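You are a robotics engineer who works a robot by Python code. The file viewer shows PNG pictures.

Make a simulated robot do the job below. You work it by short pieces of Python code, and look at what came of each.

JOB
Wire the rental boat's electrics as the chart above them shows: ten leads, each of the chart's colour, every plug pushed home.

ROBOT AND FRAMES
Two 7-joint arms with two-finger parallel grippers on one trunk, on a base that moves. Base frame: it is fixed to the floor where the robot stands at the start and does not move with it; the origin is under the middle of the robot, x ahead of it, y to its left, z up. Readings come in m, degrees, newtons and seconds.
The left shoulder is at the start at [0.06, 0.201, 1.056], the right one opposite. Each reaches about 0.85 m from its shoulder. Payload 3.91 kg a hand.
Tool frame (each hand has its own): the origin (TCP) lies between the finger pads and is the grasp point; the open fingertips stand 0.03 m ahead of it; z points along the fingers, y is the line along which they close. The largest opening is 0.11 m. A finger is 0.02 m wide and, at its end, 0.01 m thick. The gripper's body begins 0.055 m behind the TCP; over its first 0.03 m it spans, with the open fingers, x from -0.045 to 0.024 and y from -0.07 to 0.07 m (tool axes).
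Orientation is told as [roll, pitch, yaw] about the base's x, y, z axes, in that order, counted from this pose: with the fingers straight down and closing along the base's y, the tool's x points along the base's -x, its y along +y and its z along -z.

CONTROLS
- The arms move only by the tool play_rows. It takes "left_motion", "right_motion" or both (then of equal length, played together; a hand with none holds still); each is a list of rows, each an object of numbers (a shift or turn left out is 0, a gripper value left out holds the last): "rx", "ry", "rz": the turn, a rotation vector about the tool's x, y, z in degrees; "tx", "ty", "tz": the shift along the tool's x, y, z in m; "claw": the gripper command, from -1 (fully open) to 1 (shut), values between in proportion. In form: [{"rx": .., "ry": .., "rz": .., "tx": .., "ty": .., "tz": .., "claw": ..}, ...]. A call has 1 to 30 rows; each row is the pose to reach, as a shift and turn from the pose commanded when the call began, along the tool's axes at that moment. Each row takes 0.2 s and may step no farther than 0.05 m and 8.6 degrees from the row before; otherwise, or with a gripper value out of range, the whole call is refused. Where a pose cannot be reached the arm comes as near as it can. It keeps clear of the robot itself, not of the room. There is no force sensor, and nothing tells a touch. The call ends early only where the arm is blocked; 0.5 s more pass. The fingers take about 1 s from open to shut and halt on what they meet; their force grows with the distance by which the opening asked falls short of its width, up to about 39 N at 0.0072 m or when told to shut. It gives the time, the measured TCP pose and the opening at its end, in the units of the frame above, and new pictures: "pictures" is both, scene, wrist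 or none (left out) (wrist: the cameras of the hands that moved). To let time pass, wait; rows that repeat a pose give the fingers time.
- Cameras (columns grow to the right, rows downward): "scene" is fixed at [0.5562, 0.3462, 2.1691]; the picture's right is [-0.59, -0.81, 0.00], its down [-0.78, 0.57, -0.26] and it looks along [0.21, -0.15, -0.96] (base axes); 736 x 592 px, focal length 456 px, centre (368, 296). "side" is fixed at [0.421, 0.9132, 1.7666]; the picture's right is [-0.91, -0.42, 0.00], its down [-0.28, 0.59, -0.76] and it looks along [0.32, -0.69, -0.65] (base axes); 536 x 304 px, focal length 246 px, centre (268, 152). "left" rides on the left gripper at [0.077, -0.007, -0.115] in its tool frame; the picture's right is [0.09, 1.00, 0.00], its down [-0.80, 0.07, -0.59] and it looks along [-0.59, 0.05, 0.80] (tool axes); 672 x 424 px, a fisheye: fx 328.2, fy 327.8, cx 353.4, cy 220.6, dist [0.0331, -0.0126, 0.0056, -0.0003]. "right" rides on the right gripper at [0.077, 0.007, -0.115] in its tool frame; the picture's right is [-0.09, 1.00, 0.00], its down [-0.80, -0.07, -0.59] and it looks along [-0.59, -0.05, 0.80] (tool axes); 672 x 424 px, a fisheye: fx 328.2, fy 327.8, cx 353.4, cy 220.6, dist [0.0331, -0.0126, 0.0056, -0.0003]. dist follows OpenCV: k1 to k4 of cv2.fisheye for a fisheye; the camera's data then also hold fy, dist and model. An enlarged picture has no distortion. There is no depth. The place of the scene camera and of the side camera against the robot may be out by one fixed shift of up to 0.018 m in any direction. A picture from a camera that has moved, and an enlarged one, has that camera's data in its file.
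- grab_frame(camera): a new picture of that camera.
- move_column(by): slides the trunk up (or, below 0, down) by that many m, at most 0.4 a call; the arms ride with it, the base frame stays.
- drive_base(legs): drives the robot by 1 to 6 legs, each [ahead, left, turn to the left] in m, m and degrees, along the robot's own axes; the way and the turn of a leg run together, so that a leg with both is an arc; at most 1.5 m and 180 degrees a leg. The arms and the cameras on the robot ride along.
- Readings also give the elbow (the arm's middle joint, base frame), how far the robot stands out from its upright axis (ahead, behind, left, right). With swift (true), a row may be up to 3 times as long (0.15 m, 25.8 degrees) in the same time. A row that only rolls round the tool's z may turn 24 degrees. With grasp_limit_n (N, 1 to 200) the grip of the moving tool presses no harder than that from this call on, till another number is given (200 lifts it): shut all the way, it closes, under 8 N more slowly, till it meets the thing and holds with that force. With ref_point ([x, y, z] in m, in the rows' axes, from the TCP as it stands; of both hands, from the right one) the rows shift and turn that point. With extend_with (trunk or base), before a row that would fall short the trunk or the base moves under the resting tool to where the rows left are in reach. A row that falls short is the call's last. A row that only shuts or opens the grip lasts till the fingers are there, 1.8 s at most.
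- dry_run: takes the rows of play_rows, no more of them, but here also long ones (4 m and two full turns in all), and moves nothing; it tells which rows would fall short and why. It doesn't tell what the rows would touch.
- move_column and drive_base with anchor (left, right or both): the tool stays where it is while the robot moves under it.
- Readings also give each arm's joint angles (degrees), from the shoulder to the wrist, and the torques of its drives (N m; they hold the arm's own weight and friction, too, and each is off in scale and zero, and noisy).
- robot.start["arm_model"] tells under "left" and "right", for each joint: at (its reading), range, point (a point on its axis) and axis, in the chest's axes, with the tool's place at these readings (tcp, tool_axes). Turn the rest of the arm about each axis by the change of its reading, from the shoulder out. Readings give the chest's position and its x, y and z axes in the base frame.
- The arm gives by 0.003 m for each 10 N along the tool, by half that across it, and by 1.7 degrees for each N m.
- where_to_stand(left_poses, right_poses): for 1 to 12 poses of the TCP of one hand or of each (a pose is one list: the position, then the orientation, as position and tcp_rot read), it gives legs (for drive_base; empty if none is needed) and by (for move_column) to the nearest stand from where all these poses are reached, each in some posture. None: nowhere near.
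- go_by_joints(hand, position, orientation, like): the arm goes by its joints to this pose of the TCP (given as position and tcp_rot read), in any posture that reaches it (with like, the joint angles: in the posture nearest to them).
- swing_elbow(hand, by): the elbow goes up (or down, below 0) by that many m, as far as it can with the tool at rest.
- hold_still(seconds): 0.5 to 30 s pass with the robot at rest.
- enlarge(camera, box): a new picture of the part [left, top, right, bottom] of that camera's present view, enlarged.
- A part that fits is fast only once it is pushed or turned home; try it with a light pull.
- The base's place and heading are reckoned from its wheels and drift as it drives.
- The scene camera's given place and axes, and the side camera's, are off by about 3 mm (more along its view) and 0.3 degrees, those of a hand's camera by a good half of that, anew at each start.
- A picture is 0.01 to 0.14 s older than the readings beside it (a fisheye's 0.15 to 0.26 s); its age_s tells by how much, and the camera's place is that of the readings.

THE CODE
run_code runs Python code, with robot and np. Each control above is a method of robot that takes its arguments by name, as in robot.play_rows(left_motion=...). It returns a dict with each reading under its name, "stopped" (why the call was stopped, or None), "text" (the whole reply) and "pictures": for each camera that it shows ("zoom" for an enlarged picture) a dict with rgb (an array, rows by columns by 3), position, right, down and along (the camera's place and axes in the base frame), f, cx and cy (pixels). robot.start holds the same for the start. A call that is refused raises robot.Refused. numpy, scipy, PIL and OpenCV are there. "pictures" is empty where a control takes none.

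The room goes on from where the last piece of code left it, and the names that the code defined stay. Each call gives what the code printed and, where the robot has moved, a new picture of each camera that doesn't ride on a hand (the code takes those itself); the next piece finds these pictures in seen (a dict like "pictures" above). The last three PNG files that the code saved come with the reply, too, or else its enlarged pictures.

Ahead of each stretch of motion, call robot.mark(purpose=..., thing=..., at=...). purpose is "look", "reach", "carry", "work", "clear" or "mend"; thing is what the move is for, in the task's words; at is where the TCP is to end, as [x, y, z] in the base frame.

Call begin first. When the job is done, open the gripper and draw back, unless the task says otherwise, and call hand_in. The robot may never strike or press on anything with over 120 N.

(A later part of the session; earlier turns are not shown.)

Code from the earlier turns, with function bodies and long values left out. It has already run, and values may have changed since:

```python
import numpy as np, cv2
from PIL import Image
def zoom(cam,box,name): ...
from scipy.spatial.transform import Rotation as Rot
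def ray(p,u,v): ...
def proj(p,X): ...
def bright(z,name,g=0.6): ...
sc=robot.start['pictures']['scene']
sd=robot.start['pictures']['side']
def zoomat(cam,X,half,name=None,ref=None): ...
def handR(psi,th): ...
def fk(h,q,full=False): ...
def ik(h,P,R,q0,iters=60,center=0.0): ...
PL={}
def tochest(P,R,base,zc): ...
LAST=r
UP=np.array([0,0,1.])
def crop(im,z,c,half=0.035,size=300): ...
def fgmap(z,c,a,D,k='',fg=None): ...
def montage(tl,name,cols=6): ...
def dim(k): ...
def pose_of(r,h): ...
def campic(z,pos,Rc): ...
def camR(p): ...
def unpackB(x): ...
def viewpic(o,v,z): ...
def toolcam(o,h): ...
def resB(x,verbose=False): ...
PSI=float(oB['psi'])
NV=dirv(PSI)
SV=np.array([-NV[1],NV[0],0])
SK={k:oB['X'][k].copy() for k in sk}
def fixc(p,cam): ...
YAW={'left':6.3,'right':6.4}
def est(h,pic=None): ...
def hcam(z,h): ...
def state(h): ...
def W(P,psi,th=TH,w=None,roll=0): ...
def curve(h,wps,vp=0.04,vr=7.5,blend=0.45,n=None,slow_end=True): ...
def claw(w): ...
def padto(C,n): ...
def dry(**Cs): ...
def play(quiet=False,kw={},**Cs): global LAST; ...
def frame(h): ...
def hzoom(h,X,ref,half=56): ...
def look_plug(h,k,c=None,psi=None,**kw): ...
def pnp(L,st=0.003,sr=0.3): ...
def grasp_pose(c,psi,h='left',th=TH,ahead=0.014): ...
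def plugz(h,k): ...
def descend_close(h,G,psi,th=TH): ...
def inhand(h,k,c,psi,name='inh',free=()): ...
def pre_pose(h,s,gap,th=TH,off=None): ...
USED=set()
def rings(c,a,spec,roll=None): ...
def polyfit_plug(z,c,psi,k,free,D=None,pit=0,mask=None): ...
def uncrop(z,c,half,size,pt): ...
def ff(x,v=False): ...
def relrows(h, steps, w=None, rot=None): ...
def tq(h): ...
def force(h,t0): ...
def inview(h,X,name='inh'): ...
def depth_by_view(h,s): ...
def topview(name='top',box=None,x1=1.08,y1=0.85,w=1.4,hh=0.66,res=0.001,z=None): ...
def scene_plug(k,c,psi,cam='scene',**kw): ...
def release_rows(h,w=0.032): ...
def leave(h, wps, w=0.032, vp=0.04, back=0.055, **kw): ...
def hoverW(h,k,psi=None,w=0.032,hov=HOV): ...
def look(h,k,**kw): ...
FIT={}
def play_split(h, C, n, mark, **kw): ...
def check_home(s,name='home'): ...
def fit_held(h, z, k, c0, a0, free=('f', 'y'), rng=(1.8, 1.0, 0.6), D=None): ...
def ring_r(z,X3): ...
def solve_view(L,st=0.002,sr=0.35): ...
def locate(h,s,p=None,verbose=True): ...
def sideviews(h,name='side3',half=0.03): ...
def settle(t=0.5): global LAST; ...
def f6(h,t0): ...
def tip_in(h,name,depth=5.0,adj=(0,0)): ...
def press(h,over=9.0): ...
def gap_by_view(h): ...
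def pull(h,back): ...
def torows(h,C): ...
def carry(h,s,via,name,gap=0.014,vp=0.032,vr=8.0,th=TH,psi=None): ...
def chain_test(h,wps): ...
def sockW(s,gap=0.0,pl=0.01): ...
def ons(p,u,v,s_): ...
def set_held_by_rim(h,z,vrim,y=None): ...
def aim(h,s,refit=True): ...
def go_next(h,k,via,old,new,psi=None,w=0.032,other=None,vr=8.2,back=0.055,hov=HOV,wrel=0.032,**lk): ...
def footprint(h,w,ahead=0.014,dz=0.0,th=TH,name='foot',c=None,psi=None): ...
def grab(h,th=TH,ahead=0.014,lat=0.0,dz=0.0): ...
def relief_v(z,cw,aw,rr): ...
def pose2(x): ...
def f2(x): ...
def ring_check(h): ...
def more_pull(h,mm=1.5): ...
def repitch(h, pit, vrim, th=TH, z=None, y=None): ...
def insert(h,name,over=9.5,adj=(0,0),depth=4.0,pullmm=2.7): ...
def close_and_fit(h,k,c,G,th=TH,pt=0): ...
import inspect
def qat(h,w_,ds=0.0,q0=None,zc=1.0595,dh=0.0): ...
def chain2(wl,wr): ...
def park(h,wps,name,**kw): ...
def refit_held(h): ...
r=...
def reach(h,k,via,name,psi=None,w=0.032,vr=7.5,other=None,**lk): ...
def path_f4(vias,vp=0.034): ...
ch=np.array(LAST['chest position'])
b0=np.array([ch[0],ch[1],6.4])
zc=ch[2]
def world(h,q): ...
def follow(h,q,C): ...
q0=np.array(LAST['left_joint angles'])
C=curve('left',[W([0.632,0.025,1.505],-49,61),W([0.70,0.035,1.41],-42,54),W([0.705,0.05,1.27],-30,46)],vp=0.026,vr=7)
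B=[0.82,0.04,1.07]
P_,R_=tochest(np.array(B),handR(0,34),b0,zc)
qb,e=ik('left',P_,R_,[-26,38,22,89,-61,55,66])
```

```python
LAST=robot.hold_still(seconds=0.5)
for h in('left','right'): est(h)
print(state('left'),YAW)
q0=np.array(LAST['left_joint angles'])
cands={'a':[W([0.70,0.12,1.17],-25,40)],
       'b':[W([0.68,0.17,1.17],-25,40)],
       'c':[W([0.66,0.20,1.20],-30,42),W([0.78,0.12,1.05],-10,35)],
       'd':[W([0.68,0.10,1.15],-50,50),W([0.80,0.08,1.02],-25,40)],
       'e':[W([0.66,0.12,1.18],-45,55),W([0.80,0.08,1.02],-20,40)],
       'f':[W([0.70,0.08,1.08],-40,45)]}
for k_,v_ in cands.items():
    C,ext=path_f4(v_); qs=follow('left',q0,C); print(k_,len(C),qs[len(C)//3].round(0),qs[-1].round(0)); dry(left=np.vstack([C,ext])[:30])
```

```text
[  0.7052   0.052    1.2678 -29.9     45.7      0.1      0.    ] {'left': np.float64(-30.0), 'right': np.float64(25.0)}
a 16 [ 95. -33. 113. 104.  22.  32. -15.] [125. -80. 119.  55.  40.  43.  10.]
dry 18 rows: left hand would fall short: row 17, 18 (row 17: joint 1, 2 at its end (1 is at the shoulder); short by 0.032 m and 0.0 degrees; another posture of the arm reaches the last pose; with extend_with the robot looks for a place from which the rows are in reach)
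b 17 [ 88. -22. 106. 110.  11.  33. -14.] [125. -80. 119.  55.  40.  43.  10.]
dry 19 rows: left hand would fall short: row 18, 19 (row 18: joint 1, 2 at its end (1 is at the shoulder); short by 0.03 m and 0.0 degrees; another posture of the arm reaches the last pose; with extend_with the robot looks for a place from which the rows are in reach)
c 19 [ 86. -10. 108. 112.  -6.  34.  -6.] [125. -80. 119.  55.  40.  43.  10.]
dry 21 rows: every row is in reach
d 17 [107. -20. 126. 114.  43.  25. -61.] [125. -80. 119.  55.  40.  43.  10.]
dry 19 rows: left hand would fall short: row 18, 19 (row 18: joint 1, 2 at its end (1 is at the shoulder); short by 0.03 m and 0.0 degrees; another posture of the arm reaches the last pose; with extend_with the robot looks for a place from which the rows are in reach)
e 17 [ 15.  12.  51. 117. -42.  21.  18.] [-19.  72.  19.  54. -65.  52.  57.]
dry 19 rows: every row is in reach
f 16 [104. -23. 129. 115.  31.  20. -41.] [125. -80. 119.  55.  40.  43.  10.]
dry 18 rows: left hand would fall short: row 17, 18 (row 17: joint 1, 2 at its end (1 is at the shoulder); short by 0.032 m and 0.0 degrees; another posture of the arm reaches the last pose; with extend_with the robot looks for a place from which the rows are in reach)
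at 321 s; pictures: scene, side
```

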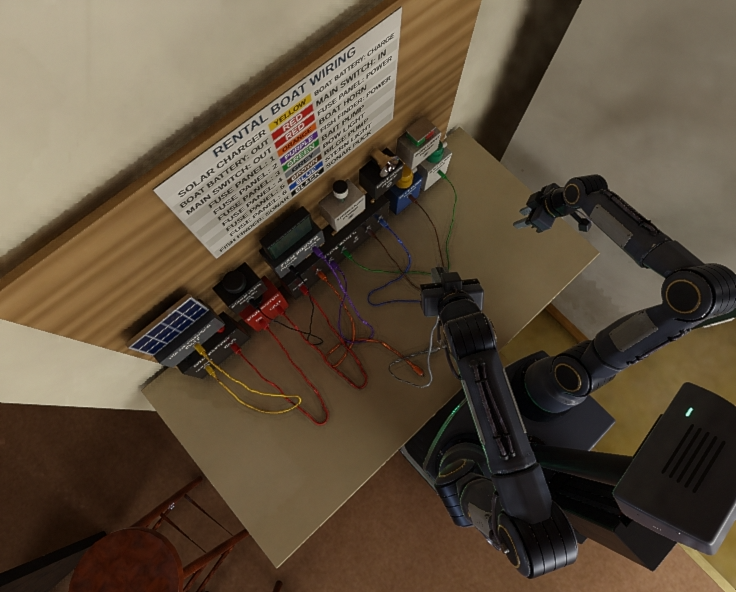

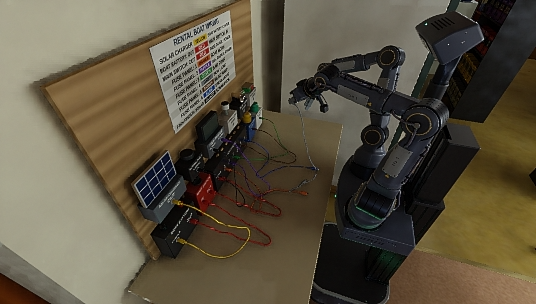

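```python
cands={'e1':[W([0.665,0.13,1.27],-45,55),W([0.83,0.06,1.19],-15,42)],
       'e2':[W([0.66,0.15,1.27],-45,56),W([0.83,0.06,1.19],-15,42)],
       'e3':[W([0.66,0.13,1.24],-48,58),W([0.83,0.06,1.17],-15,42)],
       'e4':[W([0.67,0.11,1.27],-50,62),W([0.83,0.06,1.19],-18,46)]}
for k_,v_ in cands.items():
    C,ext=path_f4(v_); qs=follow('left',q0,C); print(k_,len(C),qs[len(C)//3].round(0),qs[-1].round(0),np.abs(np.diff(np.vstack([q0,qs]),axis=0)).max().round(0)); dry(left=np.vstack([C,ext])[:30])
```

```text
e1 18 [ -4.  29.  49.  87. -60.  54.  40.] [-15.  73.  28.  54. -74.  56.  59.] 37.0
dry 20 rows: every row is in reach
e2 19 [  2.  25.  53.  91. -55.  51.  34.] [-15.  73.  29.  54. -74.  56.  59.] 34.0
dry 21 rows: every row is in reach
e3 18 [ -3.  25.  46.  93. -57.  47.  37.] [-16.  73.  25.  54. -71.  54.  59.] 31.0
dry 20 rows: every row is in reach
e4 19 [ -1.  22.  46.  93. -51.  41.  30.] [-18.  72.  23.  54. -68.  53.  58.] 37.0
dry 21 rows: every row is in reach
at 324 s; pictures: scene, side
```

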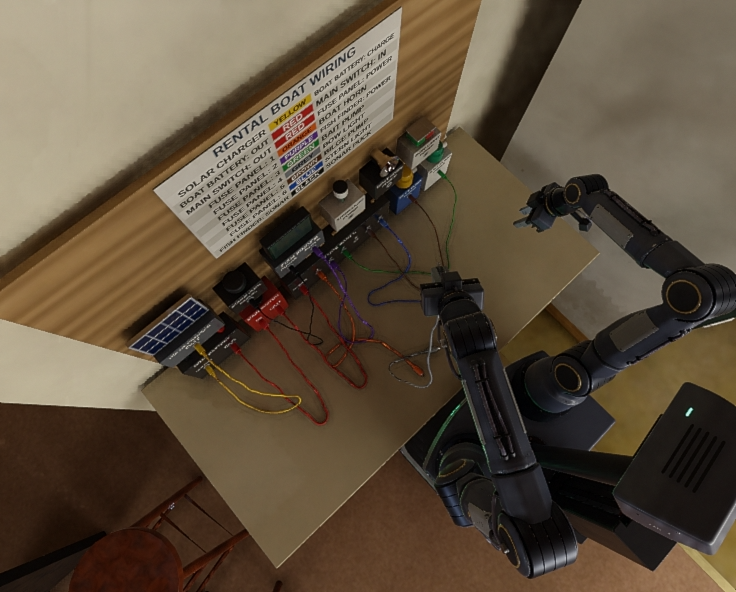

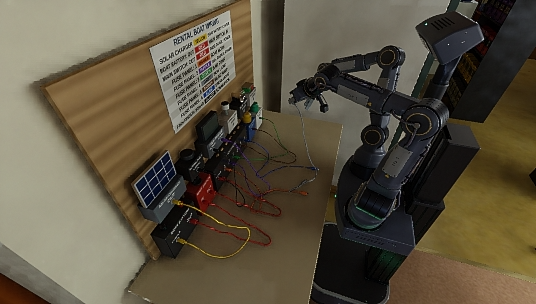

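```python
C,ext=path_f4(cands['e2'],vp=0.029)
if 'every row' in dry(left=np.vstack([C,ext]))['text']:
    r=play(left=C)
    if not r['stopped']:
        settle(); d=aim('left','f4'); ring_check('left'); sideviews('left'); zoom('side',[230,110,350,220],'sz')
```

```text
dry 24 rows: every row is in reach
left 22 rows; at [0.9601 0.0503 0.9164] [ 5.9 30.2 -0.2] off mm [ 1.4 -4.   2.1] grip 0.0118 q [-16.7, 72.6, 25.8, 53.9, -71.6, 54.0, 59.2]
socket f4 seen True n 1 offset (n,s,z) [-2.8 -1.5  0.7] rot [-0.01 -0.02 -0.02] res 0.0 sd [1.8 1.  1.3]
slip fwd,y [0.11 0.01] err 0.33
socket - tip (n,s,z) mm [14.   4.9 -1.8] axis yaw -0.4 pitch 0.3
ring r 9.52 centre [ 0.07 -0.26] e 0.53 -> socket shift (n,s,z) mm [-0.2 -0.   0.1]
at 333 s; pictures: scene, side, pre.png, side3.png, sz.png
```

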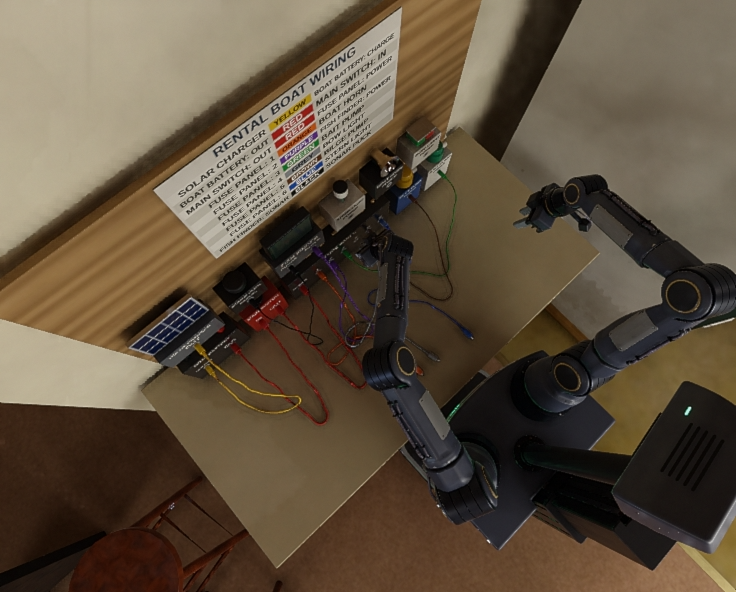

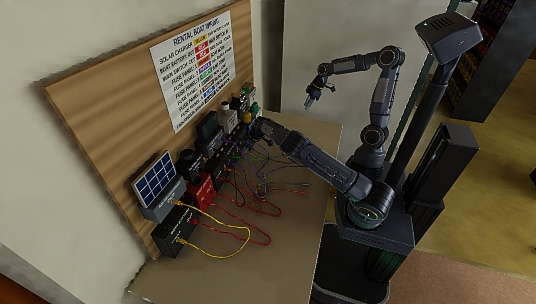

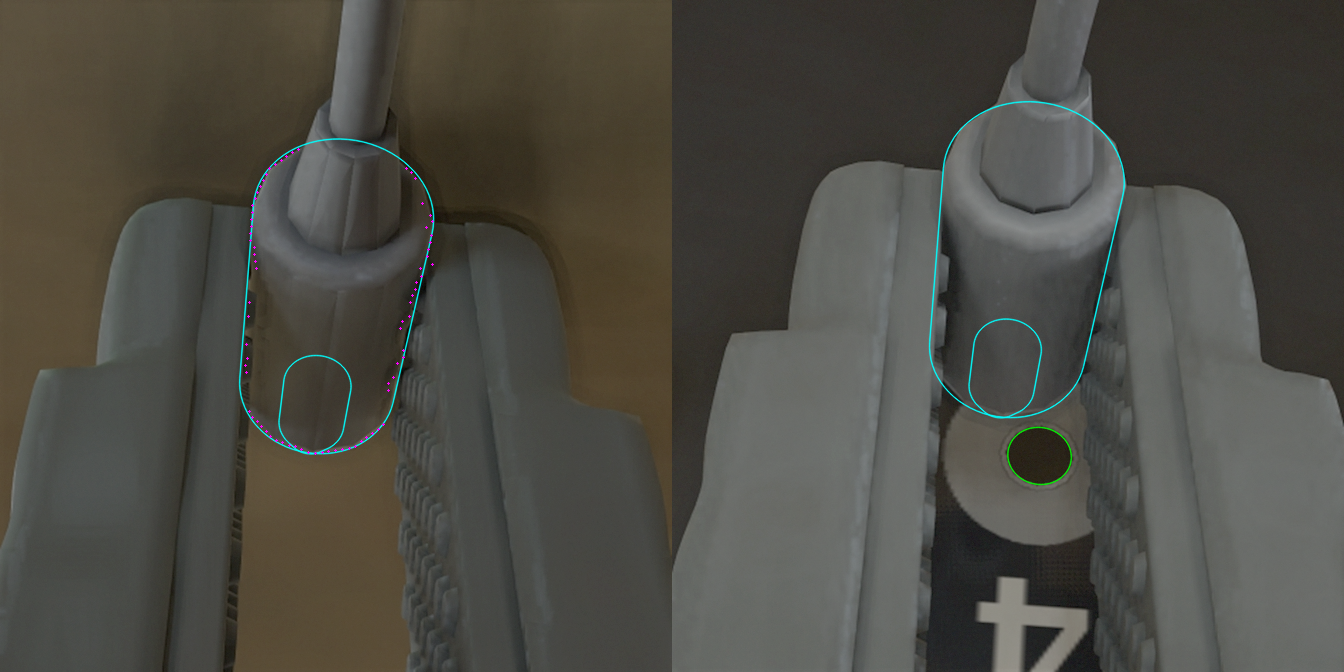

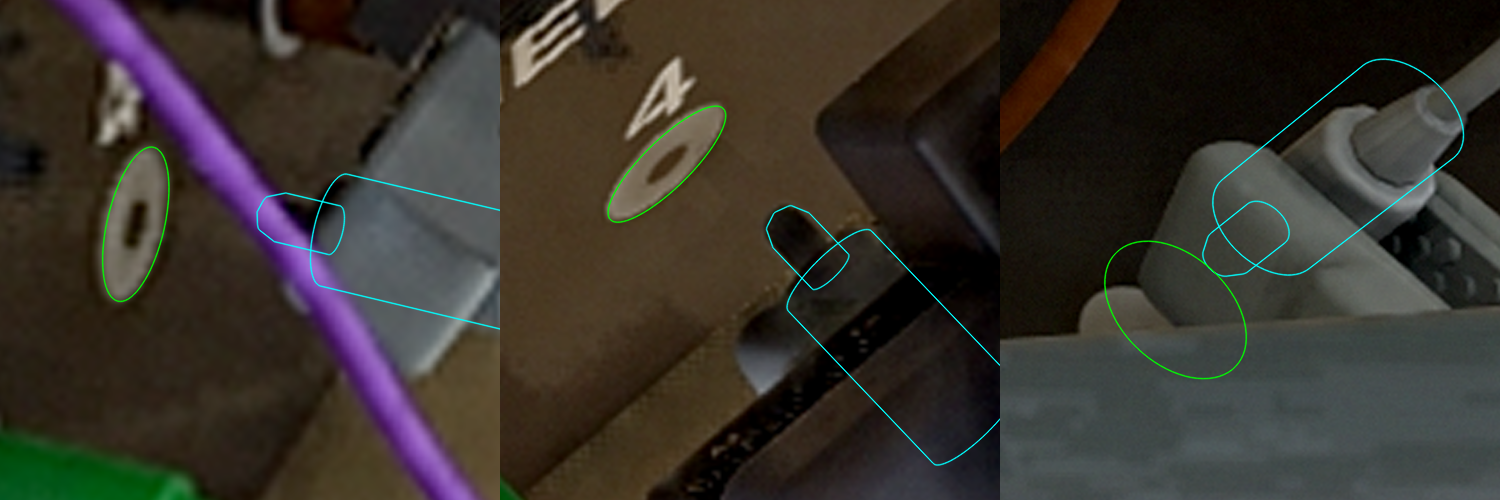

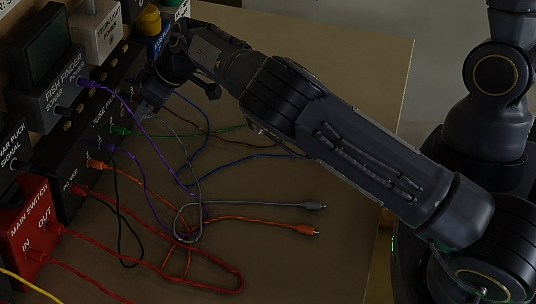

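```python
insert('left','grey lead, first plug into FUSE PANEL 4',adj=(0,0.0))
```

```text
tip in: moved [18.9  4.4 -1.7] of 18.0 force [ 4.1 -1.6 -1.1] dtau [-0.01  0.1  -0.27 -0.87 -0.25 -0.5  -0.07]
press: force [24.7 -5.6  2.8] dtau [ 0.69 -6.42 -1.21 -6.8  -2.38 -4.26 -0.07] tilt 28.6
pull: force [-3.3  2.3 -2.2] dtau [ 0.85  1.69 -1.38  1.46  0.23  0.69 -0.02] tilt 30.5
socket f4 seen False n 0 offset (n,s,z) [-2.7 -1.7  0.9] rot [0. 0. 0.] res None sd None
face - socket (n,s,z) mm [-0.1 -0.6  0.4] slip [ 0.8 -0.1]
at 337 s; pictures: scene, side, seat.png
```

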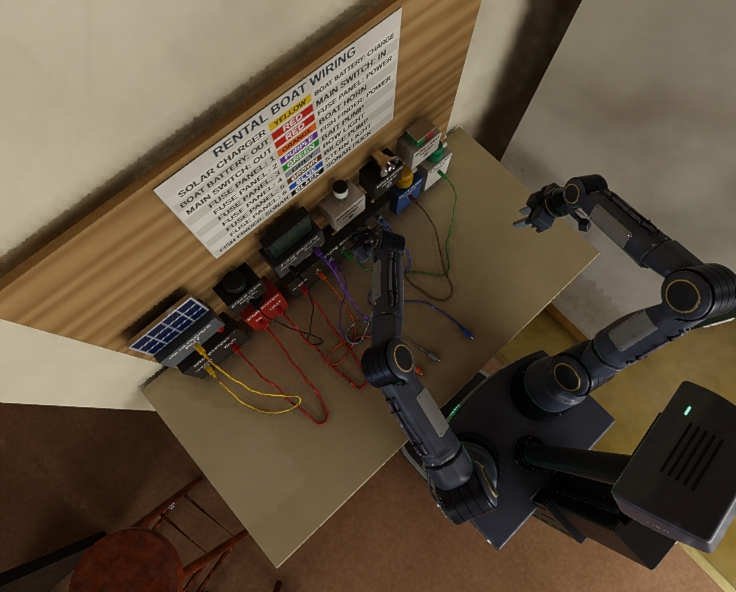

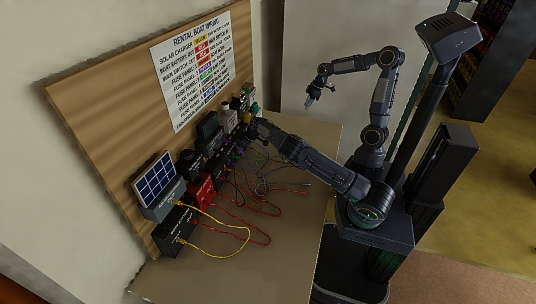

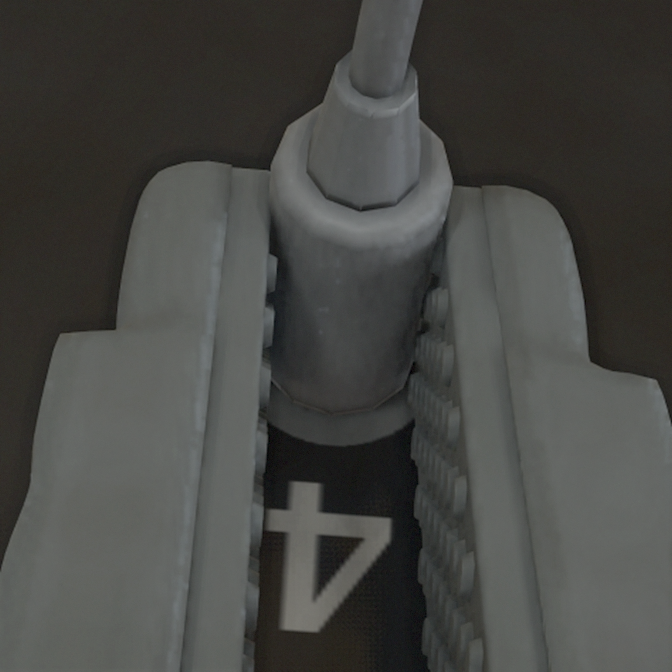

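```python
USED.add('f4')
PARKL=W([0.68,0.46,1.03],-20,25,0.032)
park('left',[W([0.76,0.10,1.04],0,28),W([0.68,0.28,1.05],-12,26),PARKL],'grey lead, plug in FUSE PANEL 4',vr=7.5)
check_home('f4'); topview(box=[170,200,620,560]); z1=zoom('scene',[300,250,480,395],'a1'); bright(z1,'a1')
```

```text
dry 18 rows: every row is in reach
left 18 rows; at [0.6794 0.4589 1.0286] [-19.5  25.2  -0.5] off mm [-0.6 -1.1 -1.4] grip 0.032 q [55.7, 9.3, 35.3, 104.9, -5.9, 44.0, -48.5]
at 343 s; pictures: scene, side, home.png, top.png, a1.png
```

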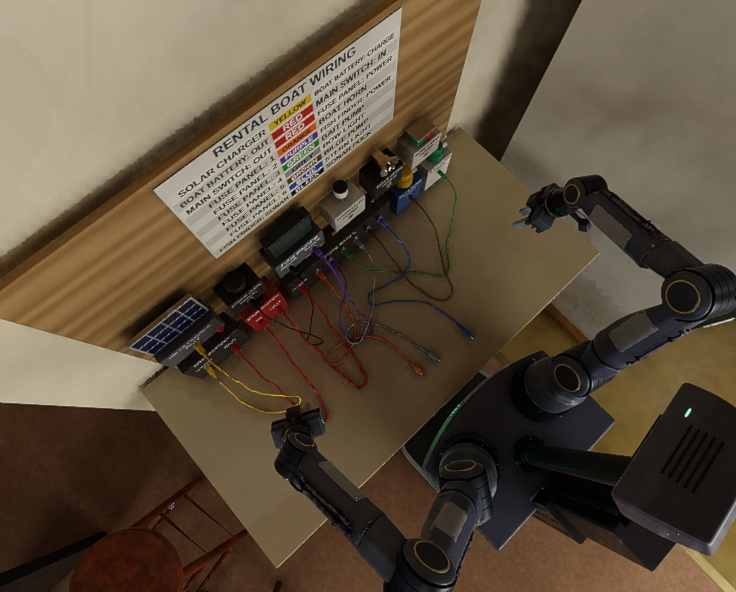

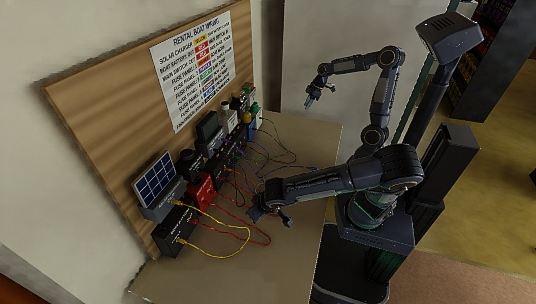

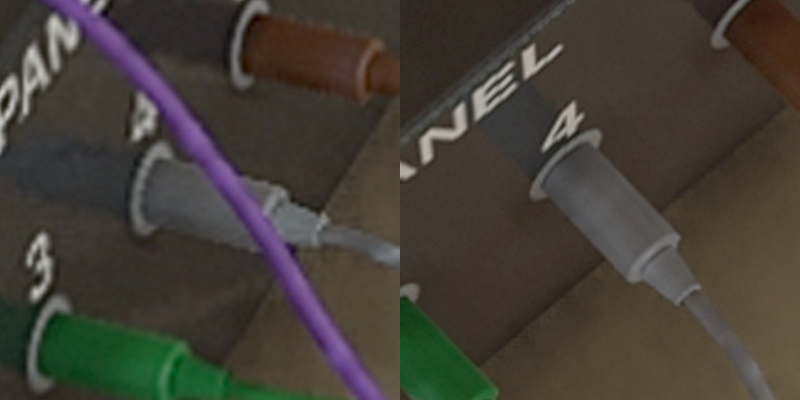

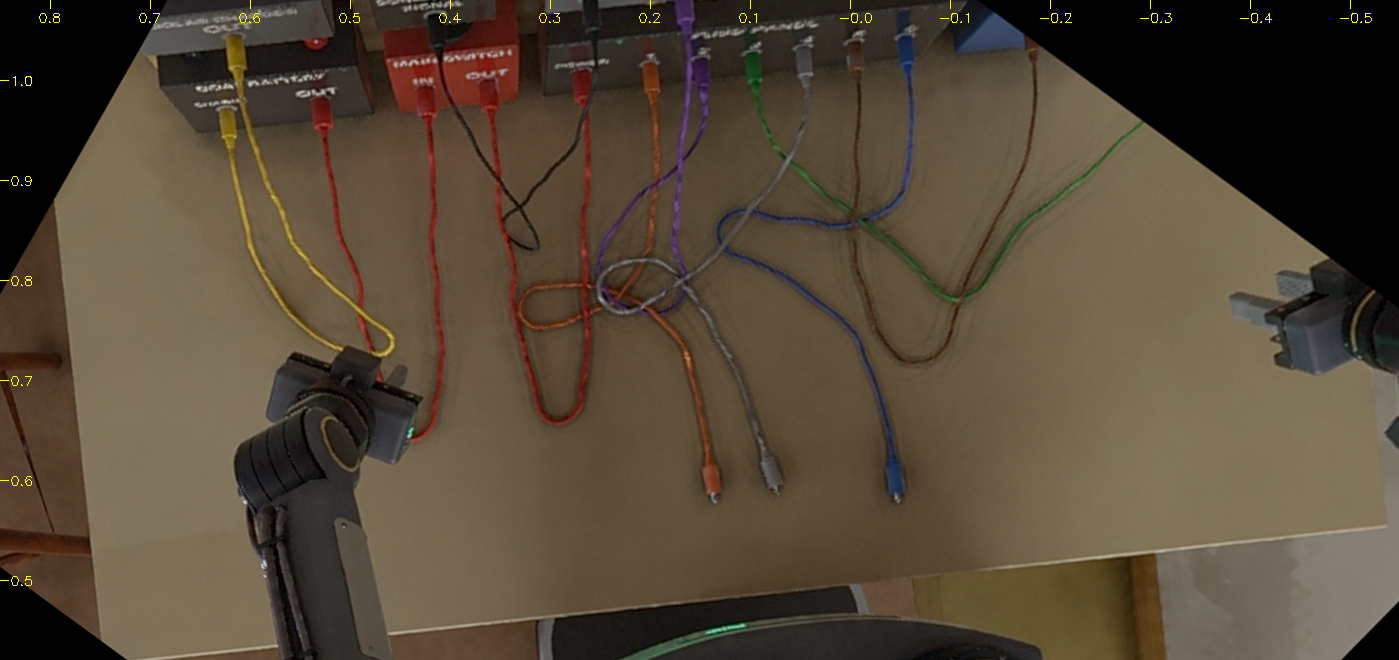

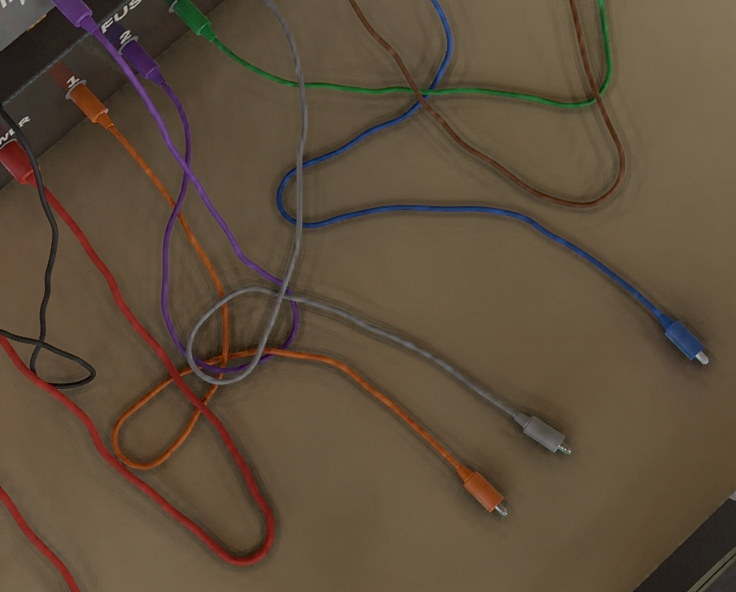

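```python
PL['grey1']=scene_plug('grey1',[0.605,0.08],-160)
PL['orange2']=scene_plug('orange2',[0.598,0.137],-173)
PL['blue1']=scene_plug('blue1',[0.5915,-0.045],-173)
for k_,s_ in (('grey1','bow'),('orange2','horn'),('blue1','stern')):
    ps=PL[k_][1]%360; Hw=hoverW('right',k_,psi=ps); print(k_,Hw.round(3))
    chain_test('right',[W([0.67,-0.08,1.0],120),Hw,W(Hw[:3]-[0,0,0.05],Hw[3]),W(Hw[:3]+[0.02,0,0.08],ps-10),W([0.78,SK[s_][1]*0.6,1.08],80),sockW(s_,0.014),sockW(s_,-0.03)])
```

```text
grey1 scene [0.6063 0.079  0.8273] -161.2 err 0.29 95
orange2 scene [0.6007 0.1389 0.8273] -172.4 err 0.3 93
blue1 scene [ 0.5993 -0.0449  0.8273] -173.6 err 0.07 94
grey1 [  0.617   0.082   0.902 198.836  30.      0.      0.032]
segment ends [ 6 11 12 14 21 26 27]
dry 27 rows: every row is in reach
orange2 [  0.612   0.139   0.902 187.633  30.      0.      0.032]
segment ends [ 6 11 12 14 20 25 26]
dry 26 rows: every row is in reach
blue1 [  0.611  -0.045   0.902 186.421  30.      0.      0.032]
segment ends [ 6 11 12 14 20 25 26]
dry 26 rows: every row is in reach
at 343 s; pictures: scene, side, sp_grey1.png, sp_orange2.png, sp_blue1.png
```

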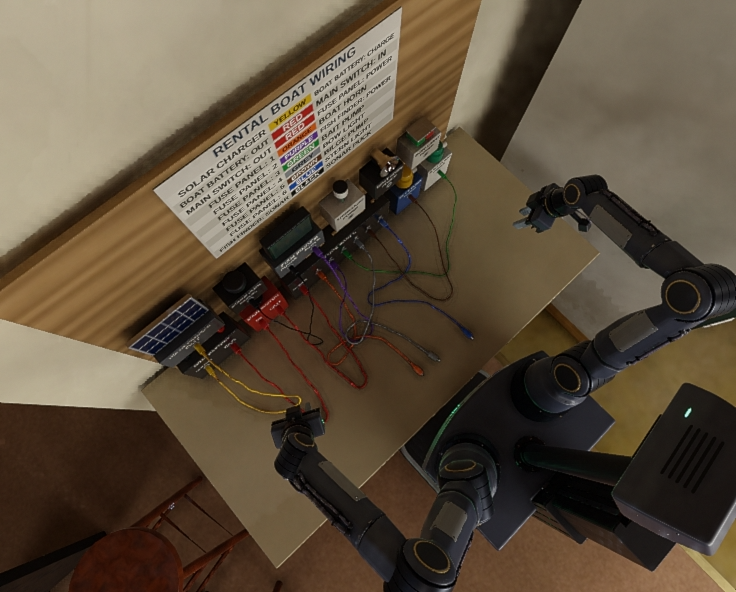

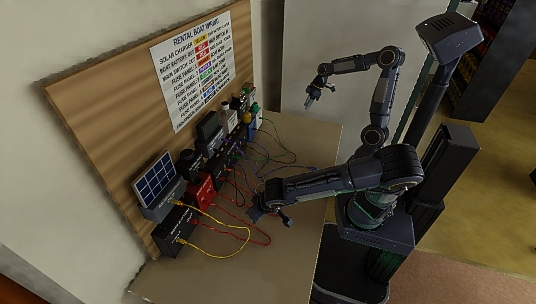

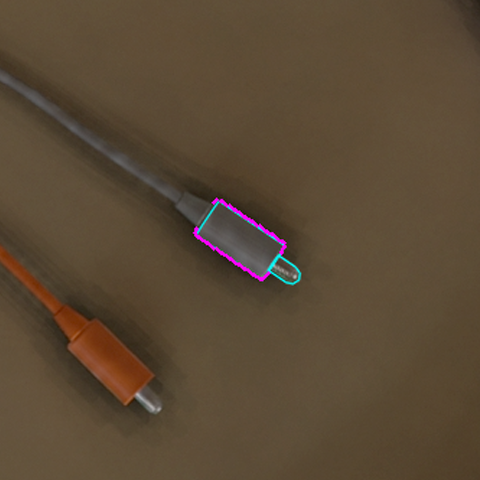

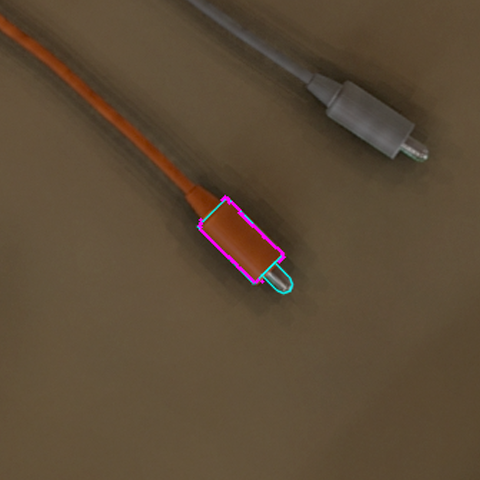

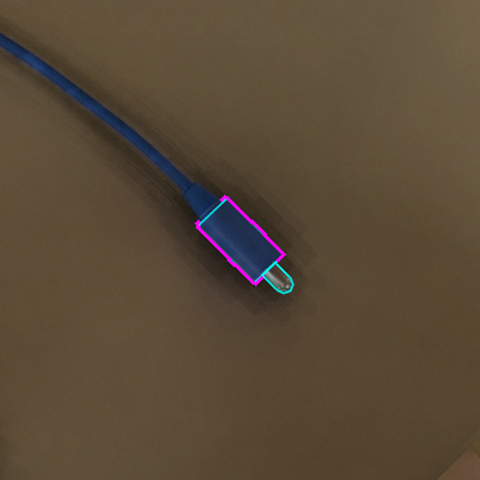

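```python
def plane_lines(z,name):
    im=np.ascontiguousarray(((np.asarray(z['rgb'])/255.)**0.6*255).astype(np.uint8))
    for s_ in('stern','horn','bow'):
        X=SK[s_]
        for dz in (0.04,0.094,0.125):
            pts=np.array([X+SV*0.06+UP*dz,X-SV*0.06+UP*dz]); cv2.polylines(im,[np.round(proj(z,pts)*16).astype(np.int32)],False,(0,255,0),1,cv2.LINE_AA,4)
    Image.fromarray(im).save(name+'.png')
Xm=SK['horn']+UP*0.05
za=fixc(zoomat('scene',Xm,150,None,fixc(sc,'scene')),'scene'); plane_lines(za,'a1')
zb=fixc(zoomat('side',Xm,70,None,fixc(sd,'side')),'side'); plane_lines(zb,'a2')
pr=frame('right'); print(proj(pr,Xm)); pl=frame('left'); print(proj(pl,Xm)); Image.fromarray(np.hstack([pl['rgb'],pr['rgb']])).save('a3.png')
```

```text
[446.5233 393.5581]
[138.8434 363.9094]
at 343 s; pictures: a1.png, a2.png, a3.png
```

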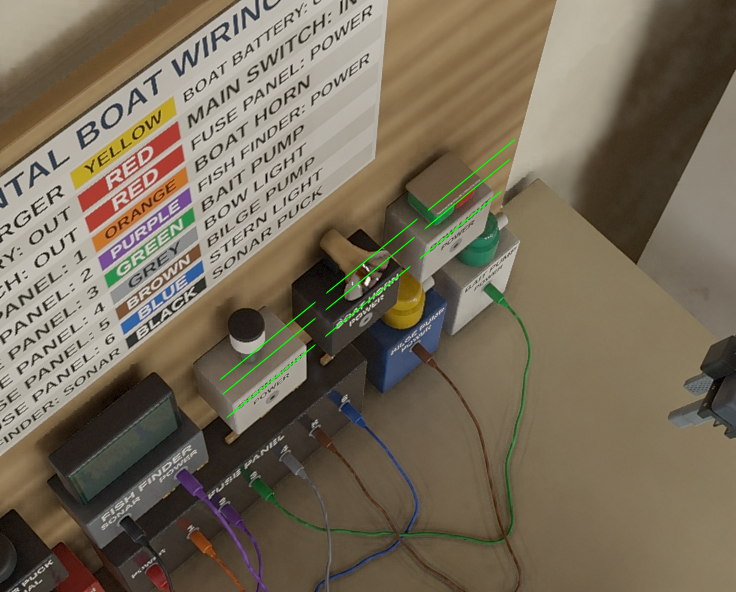

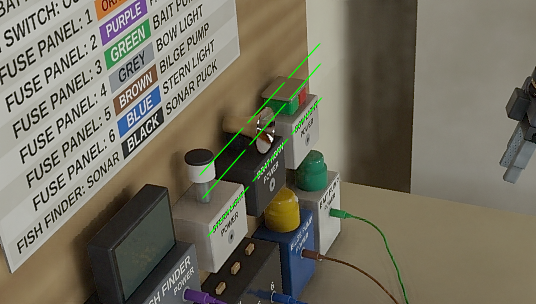

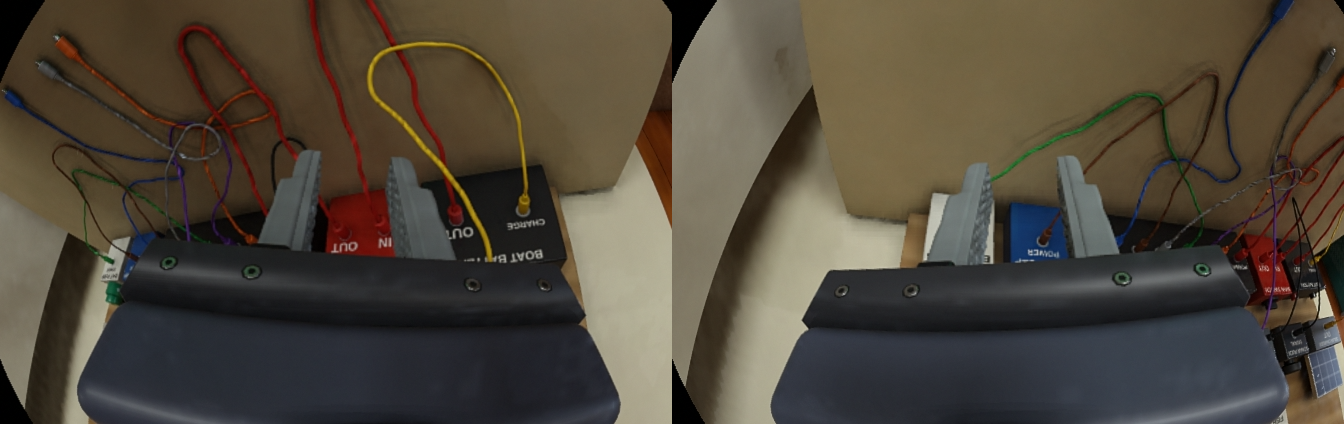

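```python
def tri2(z1,p1,z2,p2):
    d1=ray(z1,*p1) if len(inspect.signature(ray).parameters)==3 else ray(z1,p1); d2=ray(z2,*p2) if len(inspect.signature(ray).parameters)==3 else ray(z2,p2)
    d1=np.array(d1[1] if isinstance(d1,tuple) else d1); d2=np.array(d2[1] if isinstance(d2,tuple) else d2)
    o1,o2=np.array(z1['position']),np.array(z2['position']); t=np.linalg.lstsq(np.c_[d1,-d2],o2-o1,rcond=None)[0]; a,b=o1+t[0]*d1,o2+t[1]*d2; return (a+b)/2,np.linalg.norm(a-b)
X,e=tri2(za,(366,276),zb,(265,131)); print((np.array([NV,SV,UP])@(X-SK['horn'])*1000).round(1),e)
Xm=X
zc_=fixc(zoomat('scene',Xm,61,None,fixc(sc,'scene')),'scene'); zd_=fixc(zoomat('side',Xm,44,None,fixc(sd,'side')),'side')
tl=[]
for z_ in(zc_,zd_):
    mid=Xm; half=0.06; kk=600/2/(z_['f']/np.dot(mid-z_['position'],z_['along'])*half); u,v=proj(z_,mid)
    im=np.ascontiguousarray(crop(((np.asarray(z_['rgb'])/255.)**0.6*255).astype(np.uint8),z_,mid,half,600))
    Xc=SK['horn']+UP*((X-SK['horn'])@UP)+NV*((X-SK['horn'])@NV)
    cv2.polylines(im,[np.round(((proj(z_,rings(Xc,NV,[(0,0.028)]))-[u,v])*kk+300)*16).astype(np.int32)],True,(0,255,0),1,cv2.LINE_AA,4); tl.append(im)
montage(tl,'a1',2)
```

```text
[ 5.1 -0.  81.4] 0.00027028498467430393
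at 343 s; pictures: a1.png
```

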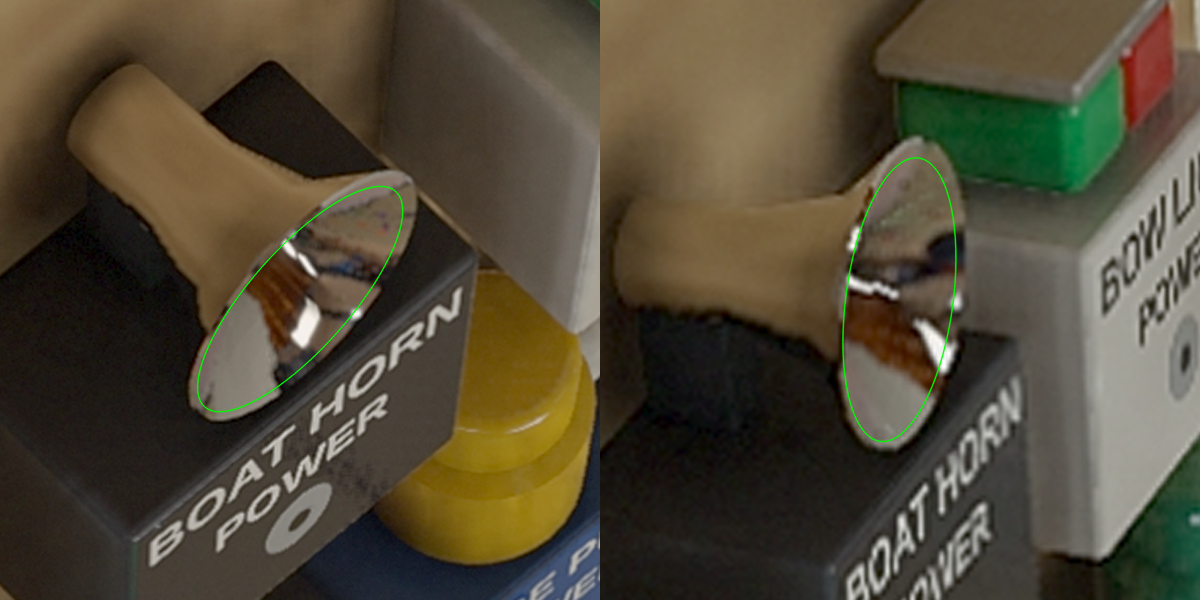

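```python
reach('right','grey1',lambda Hw:[W([0.665,-0.03,0.99],135)],'grey lead, second plug',psi=PL['grey1'][1]%360,vr=8.2); footprint('right',0.032);
```

```text
dry 23 rows: every row is in reach
right 23 rows; at [0.6179 0.0822 0.9058] [198.8  30.3  -0.1] off mm [0.7 0.7 3.8] grip 0.0325 q [-17.0, 53.4, 17.5, 95.4, -18.6, 73.9, -142.5]
grey1 at [0.6039 0.0783 0.8281] psi -160.7 moved mm [-0.1  1.3  0. ] err 0.1 96 pit 0.0 {'r': 6.9, 'L': 26.0, 'pr': 3.0, 'pl': 10.0}
at 348 s; pictures: scene, side, look.png, foot.png
```

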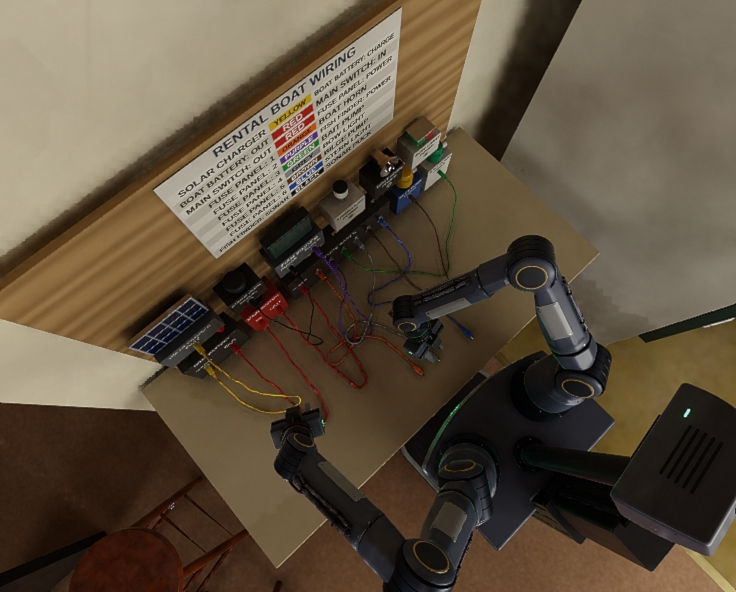

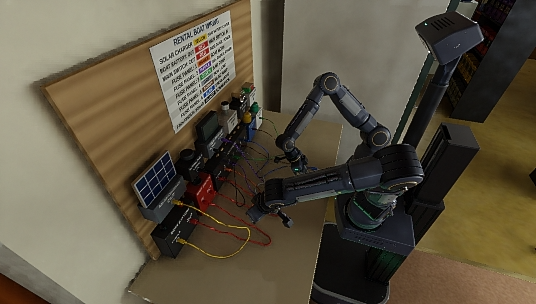

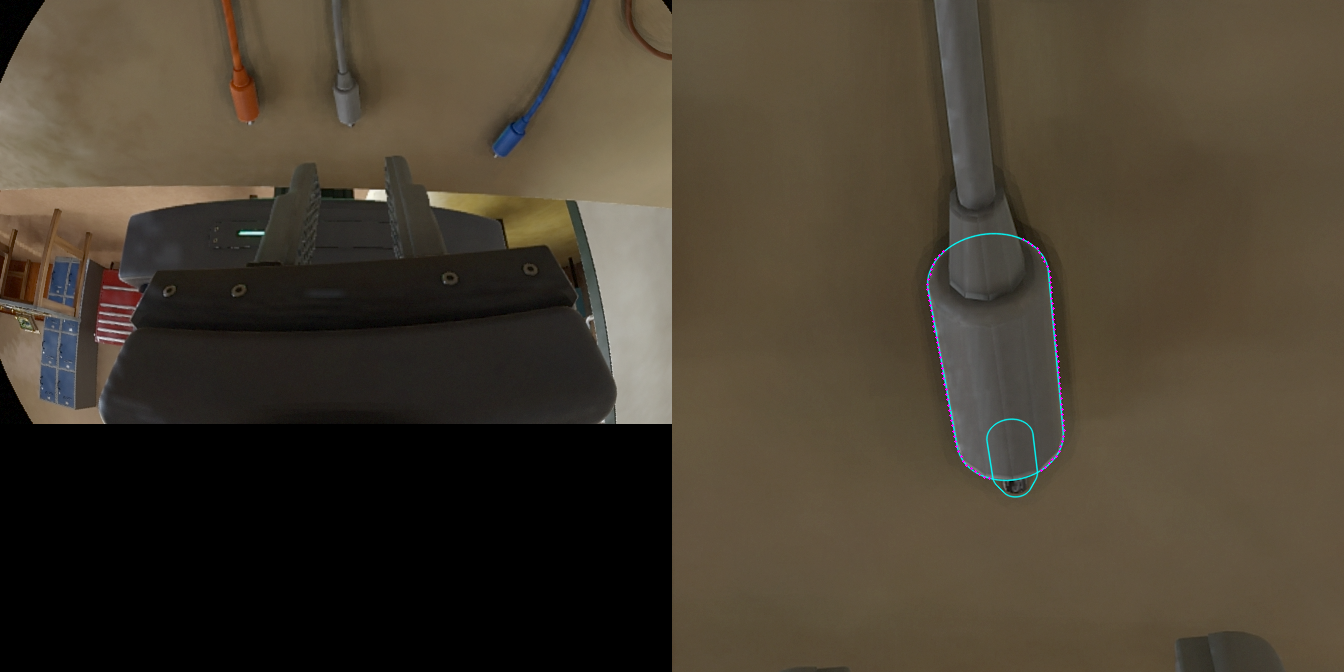

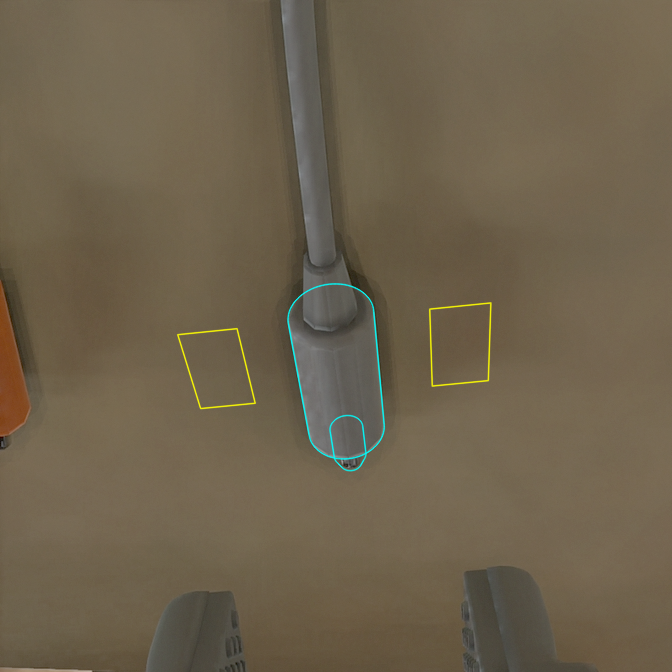

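```python
print(FIT['right']['psi']); g=grab('right')
```

```text
199.26259648947982
right 7 rows; at [0.6161 0.0814 0.8539] [199.2  29.7  -0. ] off mm [-1.  -1.6  1.9] grip 0.0121 q [-16.2, 59.4, 15.7, 96.1, -21.9, 67.1, -142.2]
held grey1 fwd/y/up mm [ 13.74  -0.14 -24.24] err 0.13 | by size: dfwd,dy,dup [ 0.28 -0.02 -0.17] 0.12
at 351 s; pictures: scene, side, held.png
```

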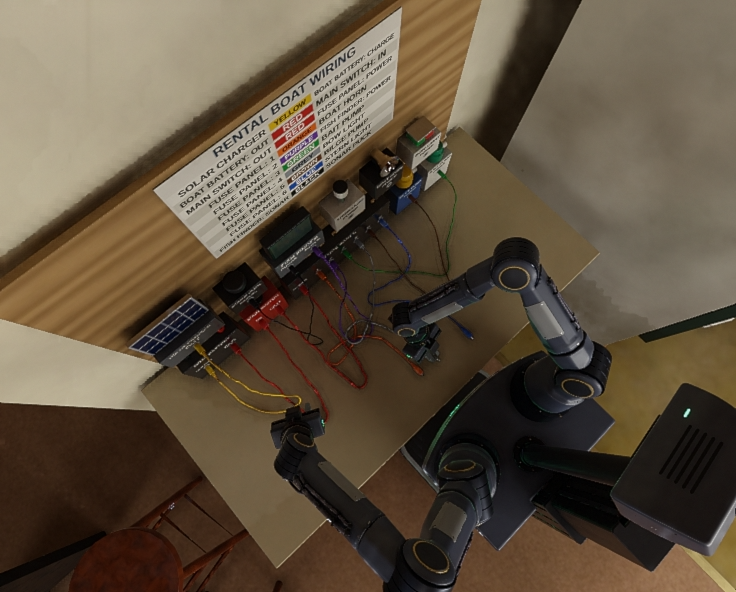

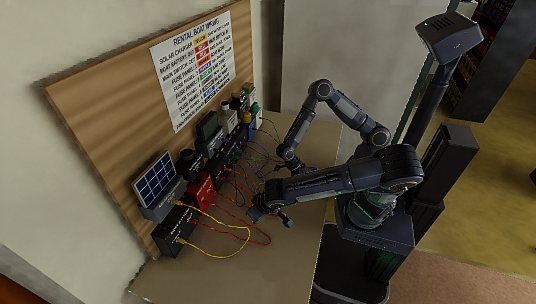

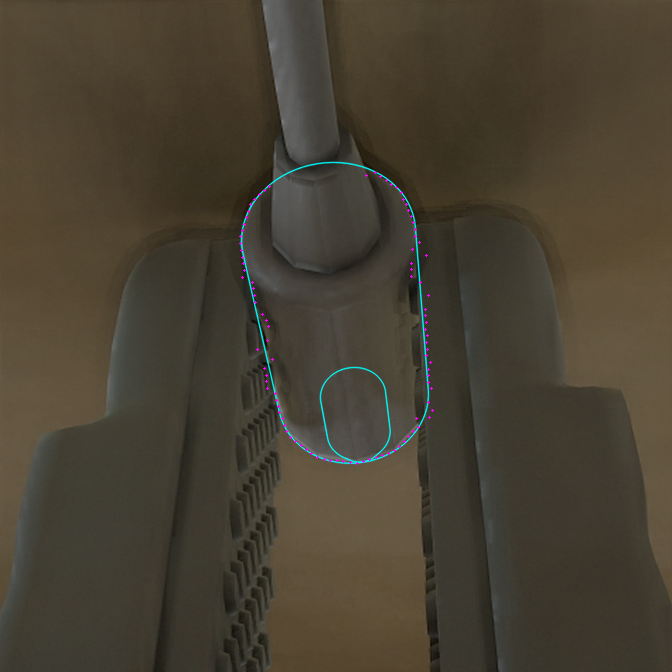

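```python
d=carry('right','bow',lambda P,Q:[W(P+[0.01,-0.005,0.12],190),W([0.73,-0.08,1.13],105),W(Q-0.08*NV+[0,0,0.012],PSI+6)],'grey lead, second plug to BOW LIGHT',vr=8.3)
if d is not None:
    ring_check('right'); sideviews('right'); topview(box=[170,200,620,560])
```

```text
dry 28 rows: every row is in reach
right 28 rows; at [ 0.9824 -0.202   1.0963] [ 6.5 30.1 -0.1] off mm [-1.9  0.   1.4] grip 0.0121 q [-5.5, 36.7, -19.9, 60.0, -2.3, 51.7, -11.7]
socket bow seen True n 2 offset (n,s,z) [-2.5 -1.8  1.4] rot [ 0.02  0.04 -0.03] res 0.0 sd [0.7 1.  1. ]
slip fwd,y [0.25 0.01] err 0.26
socket - tip (n,s,z) mm [15.  -1.3  0.5] axis yaw 0.2 pitch 0.1
ring r 9.561 centre [ 0.05 -0.28] e 0.33 -> socket shift (n,s,z) mm [-1.   0.   0.5]
at 357 s; pictures: scene, side, pre.png, side3.png, top.png
```

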